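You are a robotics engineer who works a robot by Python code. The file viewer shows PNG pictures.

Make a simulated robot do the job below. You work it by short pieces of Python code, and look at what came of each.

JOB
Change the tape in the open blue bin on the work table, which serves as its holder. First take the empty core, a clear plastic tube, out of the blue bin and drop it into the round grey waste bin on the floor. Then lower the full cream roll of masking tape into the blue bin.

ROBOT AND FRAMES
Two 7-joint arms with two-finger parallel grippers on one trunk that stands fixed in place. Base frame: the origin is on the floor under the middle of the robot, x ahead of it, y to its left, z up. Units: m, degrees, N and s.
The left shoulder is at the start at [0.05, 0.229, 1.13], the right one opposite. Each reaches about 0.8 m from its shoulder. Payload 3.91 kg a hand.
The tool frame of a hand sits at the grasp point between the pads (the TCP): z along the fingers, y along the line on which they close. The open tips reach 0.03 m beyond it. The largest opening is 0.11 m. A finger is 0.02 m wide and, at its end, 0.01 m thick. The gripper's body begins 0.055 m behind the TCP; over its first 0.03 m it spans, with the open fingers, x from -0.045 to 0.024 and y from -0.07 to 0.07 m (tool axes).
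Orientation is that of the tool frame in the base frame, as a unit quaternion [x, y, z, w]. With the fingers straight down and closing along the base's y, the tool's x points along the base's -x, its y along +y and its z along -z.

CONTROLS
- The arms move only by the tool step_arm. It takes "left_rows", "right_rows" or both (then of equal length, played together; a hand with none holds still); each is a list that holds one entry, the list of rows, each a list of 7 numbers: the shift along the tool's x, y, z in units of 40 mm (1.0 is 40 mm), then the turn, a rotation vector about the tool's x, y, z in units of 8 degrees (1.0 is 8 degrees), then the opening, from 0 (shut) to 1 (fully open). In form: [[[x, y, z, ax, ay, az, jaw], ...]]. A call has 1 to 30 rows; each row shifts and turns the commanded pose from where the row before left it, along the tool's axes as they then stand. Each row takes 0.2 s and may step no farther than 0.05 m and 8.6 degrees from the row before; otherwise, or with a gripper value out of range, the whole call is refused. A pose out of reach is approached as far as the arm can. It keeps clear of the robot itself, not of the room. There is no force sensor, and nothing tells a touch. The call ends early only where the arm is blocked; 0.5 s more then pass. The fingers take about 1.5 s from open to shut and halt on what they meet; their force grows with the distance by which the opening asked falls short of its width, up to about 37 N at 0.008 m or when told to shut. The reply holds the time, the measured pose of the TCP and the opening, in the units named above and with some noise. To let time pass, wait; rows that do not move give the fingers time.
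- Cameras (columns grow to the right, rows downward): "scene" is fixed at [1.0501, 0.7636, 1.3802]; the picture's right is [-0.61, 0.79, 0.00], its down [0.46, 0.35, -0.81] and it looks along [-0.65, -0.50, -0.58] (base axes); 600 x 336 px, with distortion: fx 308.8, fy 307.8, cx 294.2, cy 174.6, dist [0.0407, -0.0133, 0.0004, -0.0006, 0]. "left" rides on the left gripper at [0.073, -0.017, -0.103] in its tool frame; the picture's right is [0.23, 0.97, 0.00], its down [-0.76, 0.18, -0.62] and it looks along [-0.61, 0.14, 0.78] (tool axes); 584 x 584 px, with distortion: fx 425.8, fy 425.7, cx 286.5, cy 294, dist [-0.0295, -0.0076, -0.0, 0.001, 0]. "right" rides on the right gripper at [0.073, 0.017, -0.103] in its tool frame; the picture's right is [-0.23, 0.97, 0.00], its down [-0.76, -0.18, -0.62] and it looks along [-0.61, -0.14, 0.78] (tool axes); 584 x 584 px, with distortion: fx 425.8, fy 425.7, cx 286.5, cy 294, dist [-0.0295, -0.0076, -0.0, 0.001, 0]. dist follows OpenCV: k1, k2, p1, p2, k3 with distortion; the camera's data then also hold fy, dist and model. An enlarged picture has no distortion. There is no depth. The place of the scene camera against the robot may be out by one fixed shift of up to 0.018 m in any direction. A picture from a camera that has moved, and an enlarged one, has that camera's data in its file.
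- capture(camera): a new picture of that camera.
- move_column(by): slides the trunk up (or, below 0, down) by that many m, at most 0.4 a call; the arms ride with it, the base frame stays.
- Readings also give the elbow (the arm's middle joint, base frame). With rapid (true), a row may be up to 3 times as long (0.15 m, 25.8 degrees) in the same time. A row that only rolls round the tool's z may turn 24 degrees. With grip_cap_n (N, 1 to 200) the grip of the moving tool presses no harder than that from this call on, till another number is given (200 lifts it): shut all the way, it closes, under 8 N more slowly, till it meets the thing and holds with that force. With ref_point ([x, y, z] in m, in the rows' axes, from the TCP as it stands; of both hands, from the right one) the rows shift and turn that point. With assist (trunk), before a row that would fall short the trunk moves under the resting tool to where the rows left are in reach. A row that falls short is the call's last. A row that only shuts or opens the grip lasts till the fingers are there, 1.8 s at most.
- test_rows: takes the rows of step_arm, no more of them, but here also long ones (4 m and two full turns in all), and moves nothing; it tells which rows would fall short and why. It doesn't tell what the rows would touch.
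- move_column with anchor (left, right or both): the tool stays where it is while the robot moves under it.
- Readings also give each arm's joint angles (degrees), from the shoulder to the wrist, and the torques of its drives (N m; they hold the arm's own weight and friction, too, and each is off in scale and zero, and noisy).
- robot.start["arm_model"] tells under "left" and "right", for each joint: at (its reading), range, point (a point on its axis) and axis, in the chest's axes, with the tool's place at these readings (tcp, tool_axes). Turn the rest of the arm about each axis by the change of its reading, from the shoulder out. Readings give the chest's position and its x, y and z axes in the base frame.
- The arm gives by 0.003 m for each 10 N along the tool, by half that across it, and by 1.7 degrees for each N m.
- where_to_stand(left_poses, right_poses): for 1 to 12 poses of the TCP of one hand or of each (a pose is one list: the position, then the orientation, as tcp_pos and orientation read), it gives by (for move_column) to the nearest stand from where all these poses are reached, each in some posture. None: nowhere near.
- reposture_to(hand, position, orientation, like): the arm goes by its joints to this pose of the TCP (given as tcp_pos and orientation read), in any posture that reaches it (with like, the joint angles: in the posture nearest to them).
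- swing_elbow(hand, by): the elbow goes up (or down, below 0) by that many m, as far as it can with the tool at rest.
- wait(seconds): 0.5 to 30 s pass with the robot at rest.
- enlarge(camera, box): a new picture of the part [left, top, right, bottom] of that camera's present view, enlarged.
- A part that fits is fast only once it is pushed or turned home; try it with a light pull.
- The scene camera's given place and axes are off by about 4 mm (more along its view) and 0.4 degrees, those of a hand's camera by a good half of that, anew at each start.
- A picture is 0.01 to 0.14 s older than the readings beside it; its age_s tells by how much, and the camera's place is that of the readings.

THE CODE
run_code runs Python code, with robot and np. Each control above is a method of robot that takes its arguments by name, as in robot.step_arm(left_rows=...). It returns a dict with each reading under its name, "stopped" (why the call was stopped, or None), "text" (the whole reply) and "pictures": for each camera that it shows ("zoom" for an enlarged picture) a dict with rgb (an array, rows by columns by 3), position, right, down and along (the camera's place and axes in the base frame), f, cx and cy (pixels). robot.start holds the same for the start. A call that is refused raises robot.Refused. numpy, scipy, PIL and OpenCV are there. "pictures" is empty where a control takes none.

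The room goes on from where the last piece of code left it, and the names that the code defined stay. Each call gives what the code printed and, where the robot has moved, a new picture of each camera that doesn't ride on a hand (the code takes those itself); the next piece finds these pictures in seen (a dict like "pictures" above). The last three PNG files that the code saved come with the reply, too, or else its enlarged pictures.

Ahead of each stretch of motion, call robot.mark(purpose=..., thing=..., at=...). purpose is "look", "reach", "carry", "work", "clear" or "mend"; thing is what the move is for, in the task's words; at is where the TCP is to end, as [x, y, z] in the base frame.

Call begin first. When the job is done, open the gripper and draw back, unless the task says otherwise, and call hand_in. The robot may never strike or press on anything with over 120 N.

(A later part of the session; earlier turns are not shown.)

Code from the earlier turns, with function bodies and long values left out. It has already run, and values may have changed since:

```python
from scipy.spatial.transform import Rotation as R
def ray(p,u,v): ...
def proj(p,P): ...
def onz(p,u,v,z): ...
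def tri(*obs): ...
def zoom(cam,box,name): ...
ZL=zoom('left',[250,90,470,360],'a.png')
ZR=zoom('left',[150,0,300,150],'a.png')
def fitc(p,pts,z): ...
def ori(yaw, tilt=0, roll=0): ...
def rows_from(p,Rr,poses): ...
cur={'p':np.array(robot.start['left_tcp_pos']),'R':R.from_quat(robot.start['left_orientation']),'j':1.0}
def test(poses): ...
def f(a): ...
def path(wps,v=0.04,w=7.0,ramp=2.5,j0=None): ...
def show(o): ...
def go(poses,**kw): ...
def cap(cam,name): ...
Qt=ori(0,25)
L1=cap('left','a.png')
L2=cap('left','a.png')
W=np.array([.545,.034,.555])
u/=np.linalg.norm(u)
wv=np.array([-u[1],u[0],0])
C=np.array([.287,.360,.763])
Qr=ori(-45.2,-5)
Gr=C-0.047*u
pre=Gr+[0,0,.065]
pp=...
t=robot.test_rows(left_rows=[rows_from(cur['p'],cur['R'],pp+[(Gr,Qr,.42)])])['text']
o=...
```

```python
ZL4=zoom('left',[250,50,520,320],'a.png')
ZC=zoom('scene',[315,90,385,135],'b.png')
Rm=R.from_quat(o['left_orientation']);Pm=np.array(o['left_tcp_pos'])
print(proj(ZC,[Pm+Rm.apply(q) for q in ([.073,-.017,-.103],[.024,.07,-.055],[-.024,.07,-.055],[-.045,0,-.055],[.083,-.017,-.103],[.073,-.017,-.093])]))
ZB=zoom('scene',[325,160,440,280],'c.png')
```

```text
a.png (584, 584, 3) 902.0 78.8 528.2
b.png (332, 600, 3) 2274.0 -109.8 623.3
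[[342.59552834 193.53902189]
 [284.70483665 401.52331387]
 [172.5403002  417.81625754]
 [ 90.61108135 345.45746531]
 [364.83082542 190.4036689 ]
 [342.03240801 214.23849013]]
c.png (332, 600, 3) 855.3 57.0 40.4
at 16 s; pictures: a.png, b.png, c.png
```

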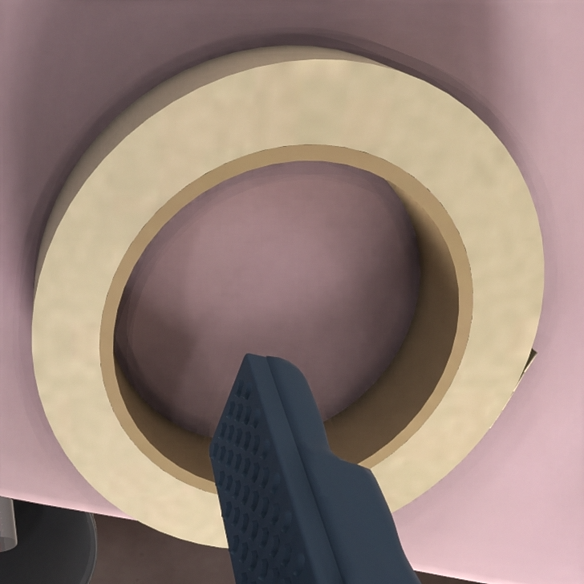

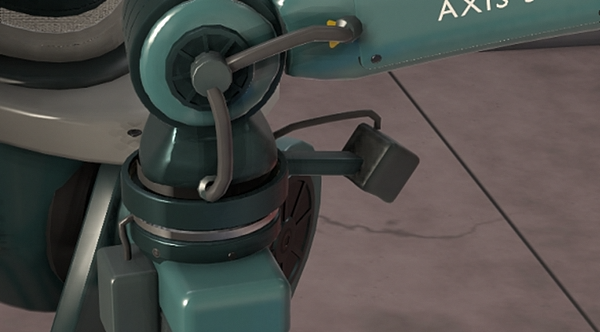

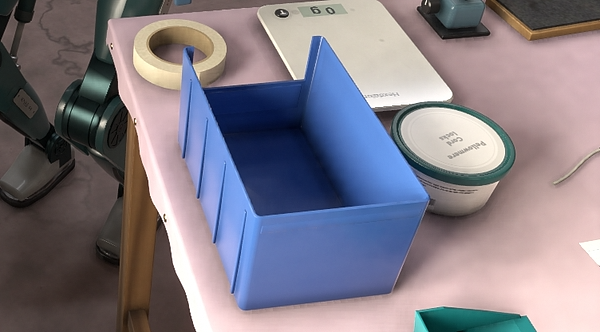

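```python
outer=[(32,330),(60,222),(150,117),(320,59),(450,97),(544,265),(500,415),(440,478),(180,541),(75,465)]
inner=[(114,340),(140,255),(230,178),(310,160),(400,187),(459,300),(420,410),(370,455),(160,452)]
innerbot=[(420,270),(410,320),(380,380),(335,422),(200,432),(140,390)]
for z in (.755,.76,.765,.77):
  print(z,'outer',fitc(ZL4,outer,z),'inner',fitc(ZL4,inner,z),'| L0 inner',fitc(ZR,[(141,130),(199,0),(300,315),(441,160),(372,0),(190,256),(400,270)],z))
for z in (.73,.735,.74,.745):
  print(z,'bot',fitc(ZL4,innerbot+[(390,182),(260,169),(125,285)],z))
print('tab',tri((ZL4,536,352),(ZR,448,328)))
# overlay of the bin model on the first hand picture
def dd(P): return np.round([P@u,P@wv,P[2]],4)
for nm,P in [('BL',np.array([0.5723,0.5931,0.8635])),('FL',onz(ZL,90,268,.8635)),('FR',onz(ZL,393,100,.8635)),('R1',onz(ZL,483,305,.8635)),('BR',onz(L1,504,264,.8635)),('L1 left',onz(L1,0,68,.8635)),('L1 left2',onz(L1,150,188,.8635)),('L1 right',onz(L1,423,0,.8635)),('L1 right in',onz(L1,413,0,.8635)),
  ('floorBL',onz(ZL,287,432,.742)),('floorB',onz(ZL,440,368,.742)),('floorBR',onz(L1,453,111,.742)),('floorBR2',onz(L2,530,150,.742)),('floorL',onz(L2,105,0,.742)),('floorL2',onz(L2,245,140,.742)),('floorR',onz(L2,497,0,.742)),('floorFL',onz(ZB,221,133,.742)),('floorFR',onz(ZB,300,128,.742)),('lip',onz(ZL,345,68,.805)),('tube',np.array([.4425,.5635,.742]))]: print(nm,dd(P))
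print('floor corner',tri((L1,453,111),(L2,530,150)))
```

```text
0.755 outer (array([0.2911, 0.3596, 0.0585]), np.float64(0.0006)) inner (array([0.2909, 0.3599, 0.0396]), np.float64(0.0001)) | L0 inner (array([0.2887, 0.3597, 0.0385]), np.float64(0.0007))
0.76 outer (array([0.2887, 0.3596, 0.057 ]), np.float64(0.0006)) inner (array([0.2884, 0.3598, 0.0386]), np.float64(0.0001)) | L0 inner (array([0.288 , 0.3601, 0.0381]), np.float64(0.0007))
0.765 outer (array([0.2862, 0.3596, 0.0555]), np.float64(0.0006)) inner (array([0.286 , 0.3598, 0.0376]), np.float64(0.0001)) | L0 inner (array([0.2872, 0.3606, 0.0377]), np.float64(0.0007))
0.77 outer (array([0.2838, 0.3595, 0.054 ]), np.float64(0.0006)) inner (array([0.2836, 0.3597, 0.0366]), np.float64(0.0001)) | L0 inner (array([0.2864, 0.3611, 0.0373]), np.float64(0.0007))
0.73 bot (array([0.2938, 0.3602, 0.0378]), np.float64(0.0027))
0.735 bot (array([0.2916, 0.3601, 0.037 ]), np.float64(0.0026))
0.74 bot (array([0.2894, 0.3601, 0.0361]), np.float64(0.0025))
0.745 bot (array([0.2872, 0.36  , 0.0353]), np.float64(0.0025))
tab (array([0.3188, 0.4066, 0.7645]), [0.0004, 0.0004])
BL [0.824  0.017  0.8635]
FL [0.5953 0.0158 0.8635]
FR [0.5965 0.1608 0.8635]
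R1 [0.7077 0.1614 0.8635]
BR [0.8362 0.1586 0.8635]
L1 left [0.613  0.0173 0.8635]
L1 left2 [0.6907 0.0163 0.8635]
L1 right [0.6708 0.1628 0.8635]
L1 right in [0.6693 0.1602 0.8635]
floorBL [0.8229 0.0232 0.742 ]
floorB [0.8272 0.1311 0.742 ]
floorBR [0.8195 0.1443 0.742 ]
floorBR2 [0.822  0.1565 0.742 ]
floorL [0.652 0.017 0.742]
floorL2 [0.7432 0.022  0.742 ]
floorR [0.7329 0.1557 0.742 ]
floorFL [0.5964 0.0735 0.742 ]
floorFR [0.5995 0.1638 0.742 ]
lip [0.5964 0.1515 0.805 ]
tube [0.7111 0.0876 0.742 ]
floor corner (array([0.447 , 0.6596, 0.7816]), [0.0039, 0.0039])
at 16 s; pictures: none, as the robot has not moved
```

```python
C=np.array([.2871,.3598,.763])
Gr=C-0.047*u-0.002*wv+[.0005,.0007,0];Gr[2]=.776
o=go(path([(Gr,Qr,.40)],v=.025,ramp=1.5))
o=go([(Gr,Qr,0.0)],grip_cap_n=30)
L5=cap('left','a.png')
ZS6=zoom('scene',[305,140,385,205],'b.png')
```

```text
{'stopped': None, 't': 18.1, 'left_tcp_pos': [0.2559, 0.3266, 0.7763], 'left_orientation': [0.385, 0.922, 0.017, -0.043], 'left_gripper_width': 0.0443, 'left_joint angles': [25.0, 80.1, -60.0, 131.7, 59.7, -76.8, 8.3], 'left_joint torques': [3.65, 6.16, 3.57, 1.75, 0.2, -0.09, -0.09], 'left_elbow': [0.0902, 0.5294, 1.069], 'chest position': [-0.0001, -0.0005, 1.129]}
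rows 4 err [0.0002 0.0007 0.0003] [0.09 0.3  0.13]
{'stopped': None, 't': 19.4, 'left_tcp_pos': [0.2562, 0.3266, 0.7762], 'left_orientation': [0.386, 0.921, 0.019, -0.043], 'left_gripper_width': 0.0174, 'left_joint angles': [25.0, 80.1, -60.0, 131.6, 59.7, -76.7, 8.2], 'left_joint torques': [3.21, 6.38, 3.7, 1.86, 0.09, -0.11, -0.1], 'left_elbow': [0.0902, 0.5294, 1.069], 'chest position': [-0.0001, -0.0005, 1.129]}
rows 1 err [0.0005 0.0007 0.0002] [-0.13  0.39  0.27]
b.png (332, 600, 3) 1572.1 41.9 176.5
at 19 s; pictures: scene, a.png, b.png
```

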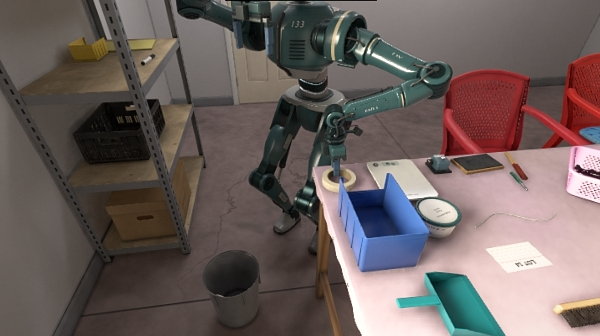

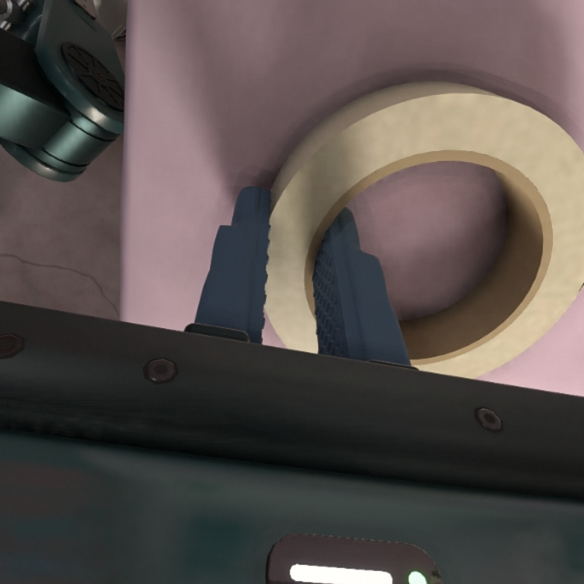

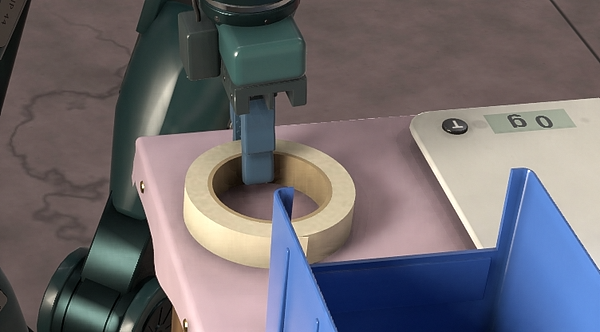

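```python
def uw(a,b,z): return a*u+b*wv+np.array([0,0,z])
print(dd(Gr), fitc(L5,[(305,275),(323,228),(370,181),(440,161),(505,172),(544,235),(520,305),(470,343),(420,358)],.763))
D=uw(.673,.0868,.780)
pp=path([(Gr+[0,0,.05],Qr,0),(uw(.455,.062,.912),Qr,0),(uw(.56,.082,.937),Qr,0),(uw(.673,.0868,.915),Qr,0)],v=.04)
print(np.array([dd(x[0]) for x in pp]))
t=robot.test_rows(left_rows=[rows_from(cur['p'],cur['R'],pp+[(D,Qr,0)])])['text'];print(t)
if t.startswith('every row'):
    robot.mark(purpose='carry',thing='full cream roll of masking tape into the blue bin',at=[float(x) for x in D])
    o=go(pp)
    L6=cap('left','a.png')
    ZS7=zoom('scene',[325,120,445,275],'b.png')
```

```text
[0.4111 0.0508 0.776 ] (array([0.2863, 0.36  , 0.0388]), np.float64(0.0012))
[[0.4111 0.0508 0.7839]
 [0.4111 0.0508 0.8074]
 [0.414  0.0516 0.8464]
 [0.4292 0.0556 0.8823]
 [0.4542 0.0618 0.9115]
 [0.4897 0.0697 0.9261]
 [0.5273 0.0771 0.9343]
 [0.5661 0.0827 0.9369]
 [0.605  0.0859 0.9337]
 [0.6433 0.0872 0.9253]
 [0.6657 0.087  0.9179]
 [0.673  0.0868 0.915 ]]
every row is in reach
{'stopped': None, 't': 22.2, 'left_tcp_pos': [0.4162, 0.5364, 0.9139], 'left_orientation': [0.386, 0.921, 0.016, -0.042], 'left_gripper_width': 0.0171, 'left_joint angles': [49.7, 75.7, -44.7, 84.0, 76.9, -98.7, -41.7], 'left_joint torques': [6.11, 7.15, 5.66, 0.91, -0.27, 0.07, 0.0], 'left_elbow': [0.1284, 0.5246, 1.0818], 'chest position': [0.0, -0.0004, 1.1287]}
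rows 12 err [ 0.0002  0.0003 -0.0011] [0.14 0.15 0.28]
b.png (332, 600, 3) 661.6 106.9 117.1
at 22 s; pictures: scene, a.png, b.png
```

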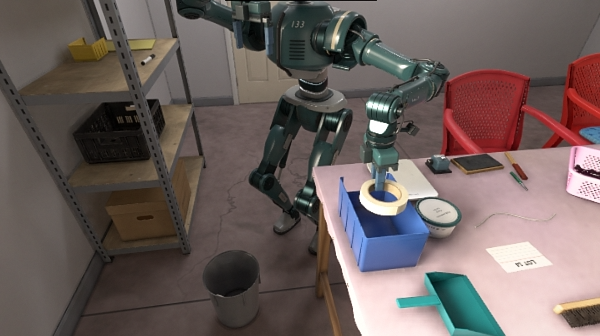

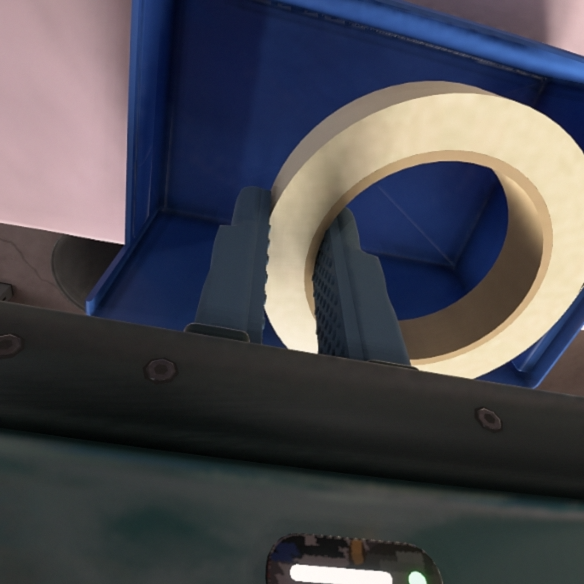

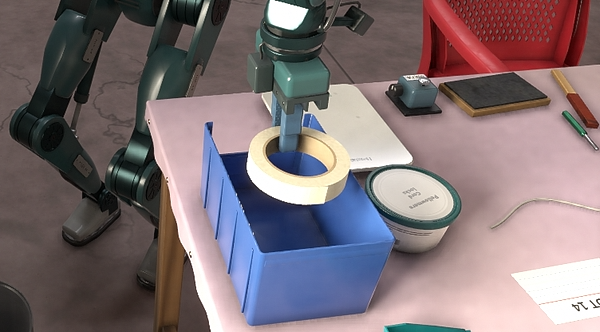

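```python
for nm,q in [('FL',(88,316)),('BL',(536,388)),('Rin1',(300,12)),('Rin2',(584,78)),('Rout1',(355,0)),('Rout2',(584,52))]: print(nm,dd(onz(L6,*q,.8635)))
for z in (.738,.742,.746):
  print(z,[dd(onz(L6,*q,z)) for q in [(164,210),(453,267),(545,78),(262,3)]])
print('floor BL',tri((L6,453,267),(ZL,287,432)), 'top BL',tri((L6,536,388),(ZL,308,567),(L1,289,296)),'FL',tri((L6,88,316),(ZL,90,268)))
print('floor BR',tri((L6,545,78),(L2,530,150)))
zt_=.763+(o['left_tcp_pos'][2]-.7762)
c_=fitc(L6,[(305,275),(323,228),(370,181),(440,161),(505,172),(544,235),(520,305),(470,343),(420,358)],zt_)[0]
print('roll',dd(np.array([c_[0],c_[1],zt_])))
ZL6=zoom('left',[100,0,584,400],'a.png')
```

```text
FL [0.5943 0.0167 0.8635]
BL [0.8274 0.0171 0.8635]
Rin1 [0.6622 0.1532 0.8635]
Rin2 [0.7626 0.1576 0.8635]
Rout1 [0.6782 0.1602 0.8635]
Rout2 [0.7579 0.1648 0.8635]
0.738 [array([0.6015, 0.0187, 0.738 ]), array([0.8236, 0.0195, 0.738 ]), array([0.8224, 0.1568, 0.738 ]), array([0.6456, 0.1546, 0.738 ])]
0.742 [array([0.6023, 0.0206, 0.742 ]), array([0.8212, 0.0213, 0.742 ]), array([0.8201, 0.1567, 0.742 ]), array([0.6457, 0.1546, 0.742 ])]
0.746 [array([0.603 , 0.0224, 0.746 ]), array([0.8189, 0.0231, 0.746 ]), array([0.8177, 0.1567, 0.746 ]), array([0.6458, 0.1545, 0.746 ])]
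floor BL (array([0.5613, 0.5934, 0.7502]), [0.0, 0.0]) top BL (array([0.5745, 0.5944, 0.8624]), [0.0015, 0.0009, 0.0023]) FL (array([0.4101, 0.431 , 0.864 ]), [0.0006, 0.0006])
floor BR (array([0.4696, 0.6877, 0.7456]), [0.0001, 0.0001])
roll [0.7192 0.0899 0.9007]
a.png (584, 584, 3) 497.0 223.6 362.3
at 22 s; pictures: a.png
```

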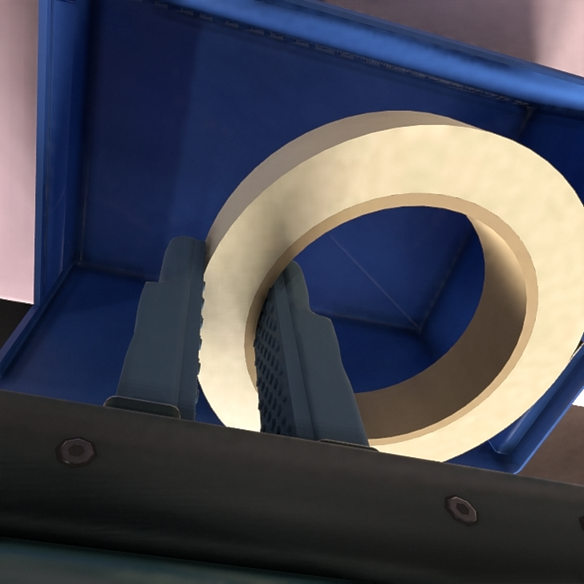

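```python
print('tube bottom',tri((L2,318,33),(ZL,305,262)),tri((L1,303,7),(ZL,305,262)))
D=uw(.673,.0855,.7795)
pp=path([(uw(.673,.0855,.875),Qr,0),(D+[0,0,.008],Qr,0)],v=.025,ramp=2)+[(D+[0,0,.003],Qr,0),(D,Qr,0)]
print(np.array([dd(x[0]) for x in pp]))
o=go(pp)
L7=cap('left','a.png')
ZS8=zoom('scene',[325,140,445,275],'b.png')
print(fitc(L7,[(305,275),(323,228),(370,181),(440,161),(505,172),(544,235),(520,305),(470,343),(420,358)],.7665))
```

```text
tube bottom (array([0.4399, 0.5629, 0.7455]), [0.0003, 0.0003]) (array([0.4353, 0.5603, 0.7515]), [0.002, 0.002])
[[0.673  0.0866 0.9097]
 [0.673  0.0859 0.8938]
 [0.673  0.0855 0.8725]
 [0.673  0.0855 0.8513]
 [0.673  0.0855 0.83  ]
 [0.673  0.0855 0.8088]
 [0.673  0.0855 0.7928]
 [0.673  0.0855 0.7875]
 [0.673  0.0855 0.7825]
 [0.673  0.0855 0.7795]]
{'stopped': None, 't': 24.4, 'left_tcp_pos': [0.4176, 0.5351, 0.7809], 'left_orientation': [0.385, 0.922, 0.018, -0.041], 'left_gripper_width': 0.0171, 'left_joint angles': [38.0, 69.1, -49.0, 75.7, 72.5, -81.1, -42.9], 'left_joint torques': [4.63, 7.59, 4.63, 1.1, 0.0, -0.09, 0.03], 'left_elbow': [0.1405, 0.513, 1.0409], 'chest position': [-0.0002, -0.0006, 1.1287]}
rows 10 err [ 0.0007 -0.0001  0.0014] [-0.1   0.13  0.12]
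b.png (332, 600, 3) 759.9 78.2 85.2
(array([0.4491, 0.57  , 0.039 ]), np.float64(0.0011))
at 24 s; pictures: scene, a.png, b.png
```

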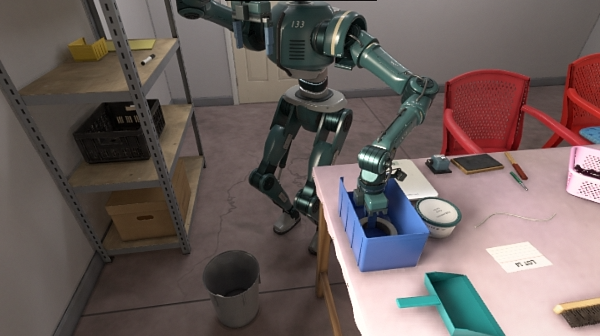

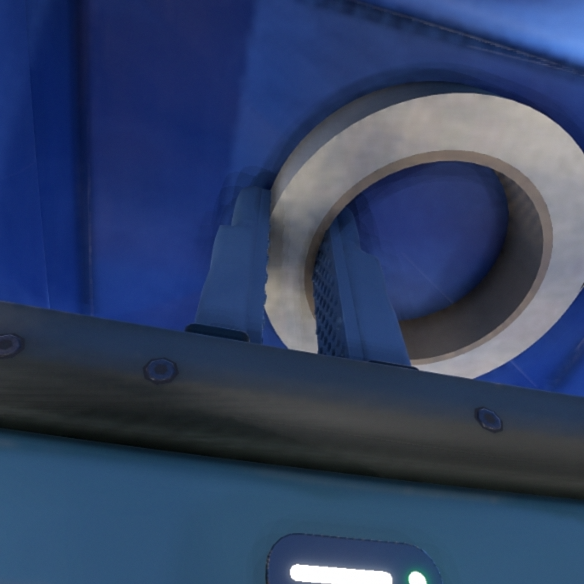

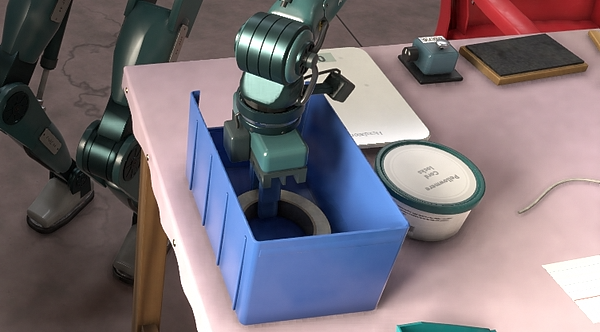

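```python
E=uw(.60,.0855,1.0)
robot.mark(purpose='clear',thing='full cream roll of masking tape, let go in the blue bin',at=[float(x) for x in E])
o=go([(D,Qr,.38)])
pp=path([(uw(.673,.0855,.83),Qr,.38),(uw(.668,.0855,.92),Qr,.42),(E,Qr,1.0)],v=.04)
print(np.array([np.r_[dd(x[0]),x[2]] for x in pp]).round(3))
o=go(pp)
L8=cap('left','a.png')
ZS9=zoom('scene',[310,145,450,285],'b.png')
ZR9=zoom('right',[220,30,370,180],'c.png')
```

```text
{'stopped': None, 't': 25.2, 'left_tcp_pos': [0.4169, 0.535, 0.7795], 'left_orientation': [0.385, 0.922, 0.016, -0.042], 'left_gripper_width': 0.042, 'left_joint angles': [37.9, 69.0, -49.1, 75.7, 72.4, -81.0, -42.8], 'left_joint torques': [5.91, 8.76, 5.22, 1.0, -0.06, -0.07, -0.04], 'left_elbow': [0.1405, 0.513, 1.0409], 'chest position': [-0.0001, -0.0005, 1.1287]}
rows 1 err [-0.     -0.0002  0.    ] [0.15 0.15 0.13]
[[0.673 0.086 0.787 0.38 ]
 [0.673 0.086 0.81  0.38 ]
 [0.673 0.086 0.847 0.382]
 [0.671 0.086 0.885 0.395]
 [0.668 0.086 0.922 0.423]
 [0.651 0.086 0.956 0.561]
 [0.624 0.086 0.982 0.791]
 [0.606 0.086 0.996 0.946]
 [0.6   0.086 1.    1.   ]]
{'stopped': None, 't': 27.3, 'left_tcp_pos': [0.3644, 0.4845, 1.0006], 'left_orientation': [0.385, 0.922, 0.019, -0.041], 'left_gripper_width': 0.11, 'left_joint angles': [50.8, 84.8, -37.2, 103.1, 87.1, -108.5, -29.5], 'left_joint torques': [4.18, 6.0, 5.56, -0.21, 0.03, -0.25, -0.07], 'left_elbow': [0.0903, 0.538, 1.118], 'chest position': [-0.0002, -0.0006, 1.1287]}
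rows 9 err [-0.0008  0.0008  0.0006] [-0.21  0.18  0.12]
b.png (332, 600, 3) 732.8 98.0 70.4
c.png (584, 584, 3) 1619.1 259.8 1018.5
at 27 s; pictures: scene, a.png, b.png, c.png
```

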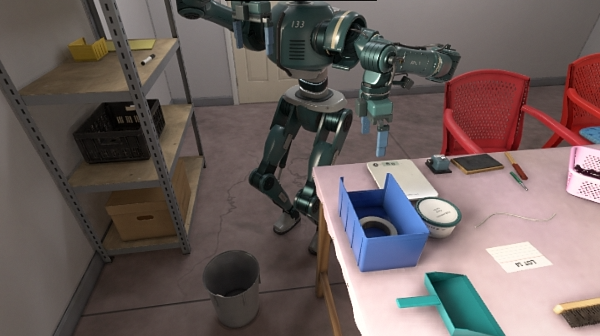

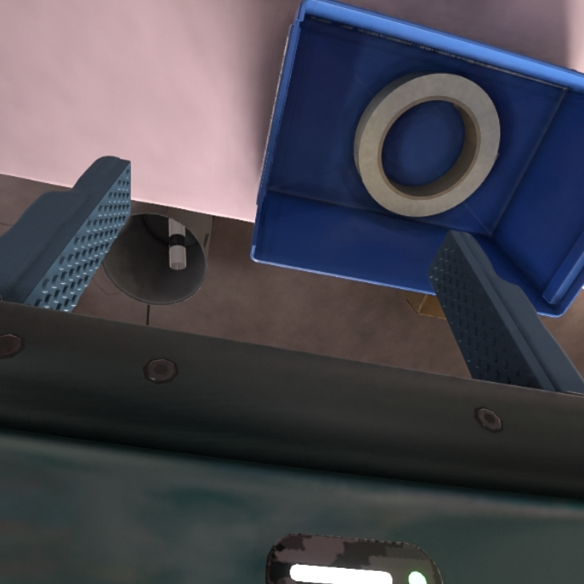

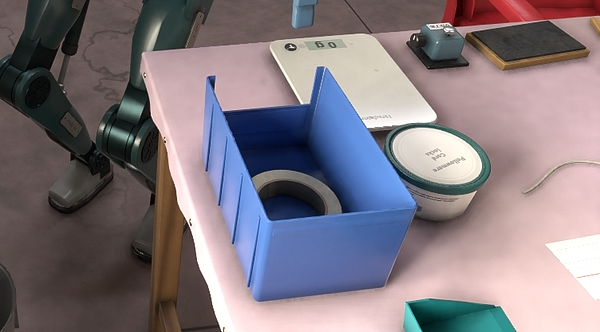

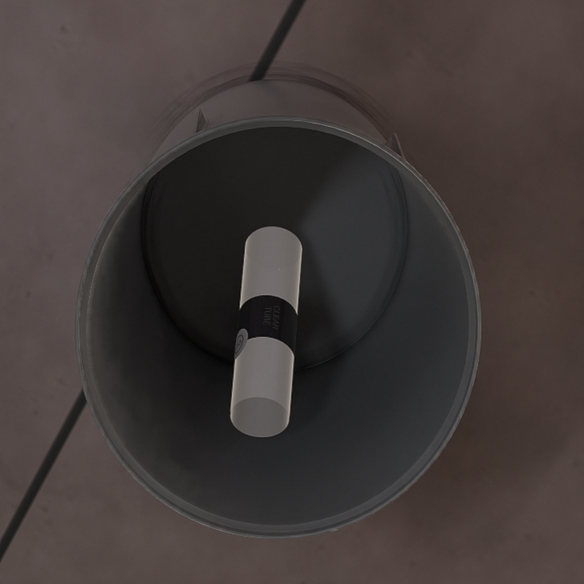

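Request:
hand_in()

```text
Handed in.
```

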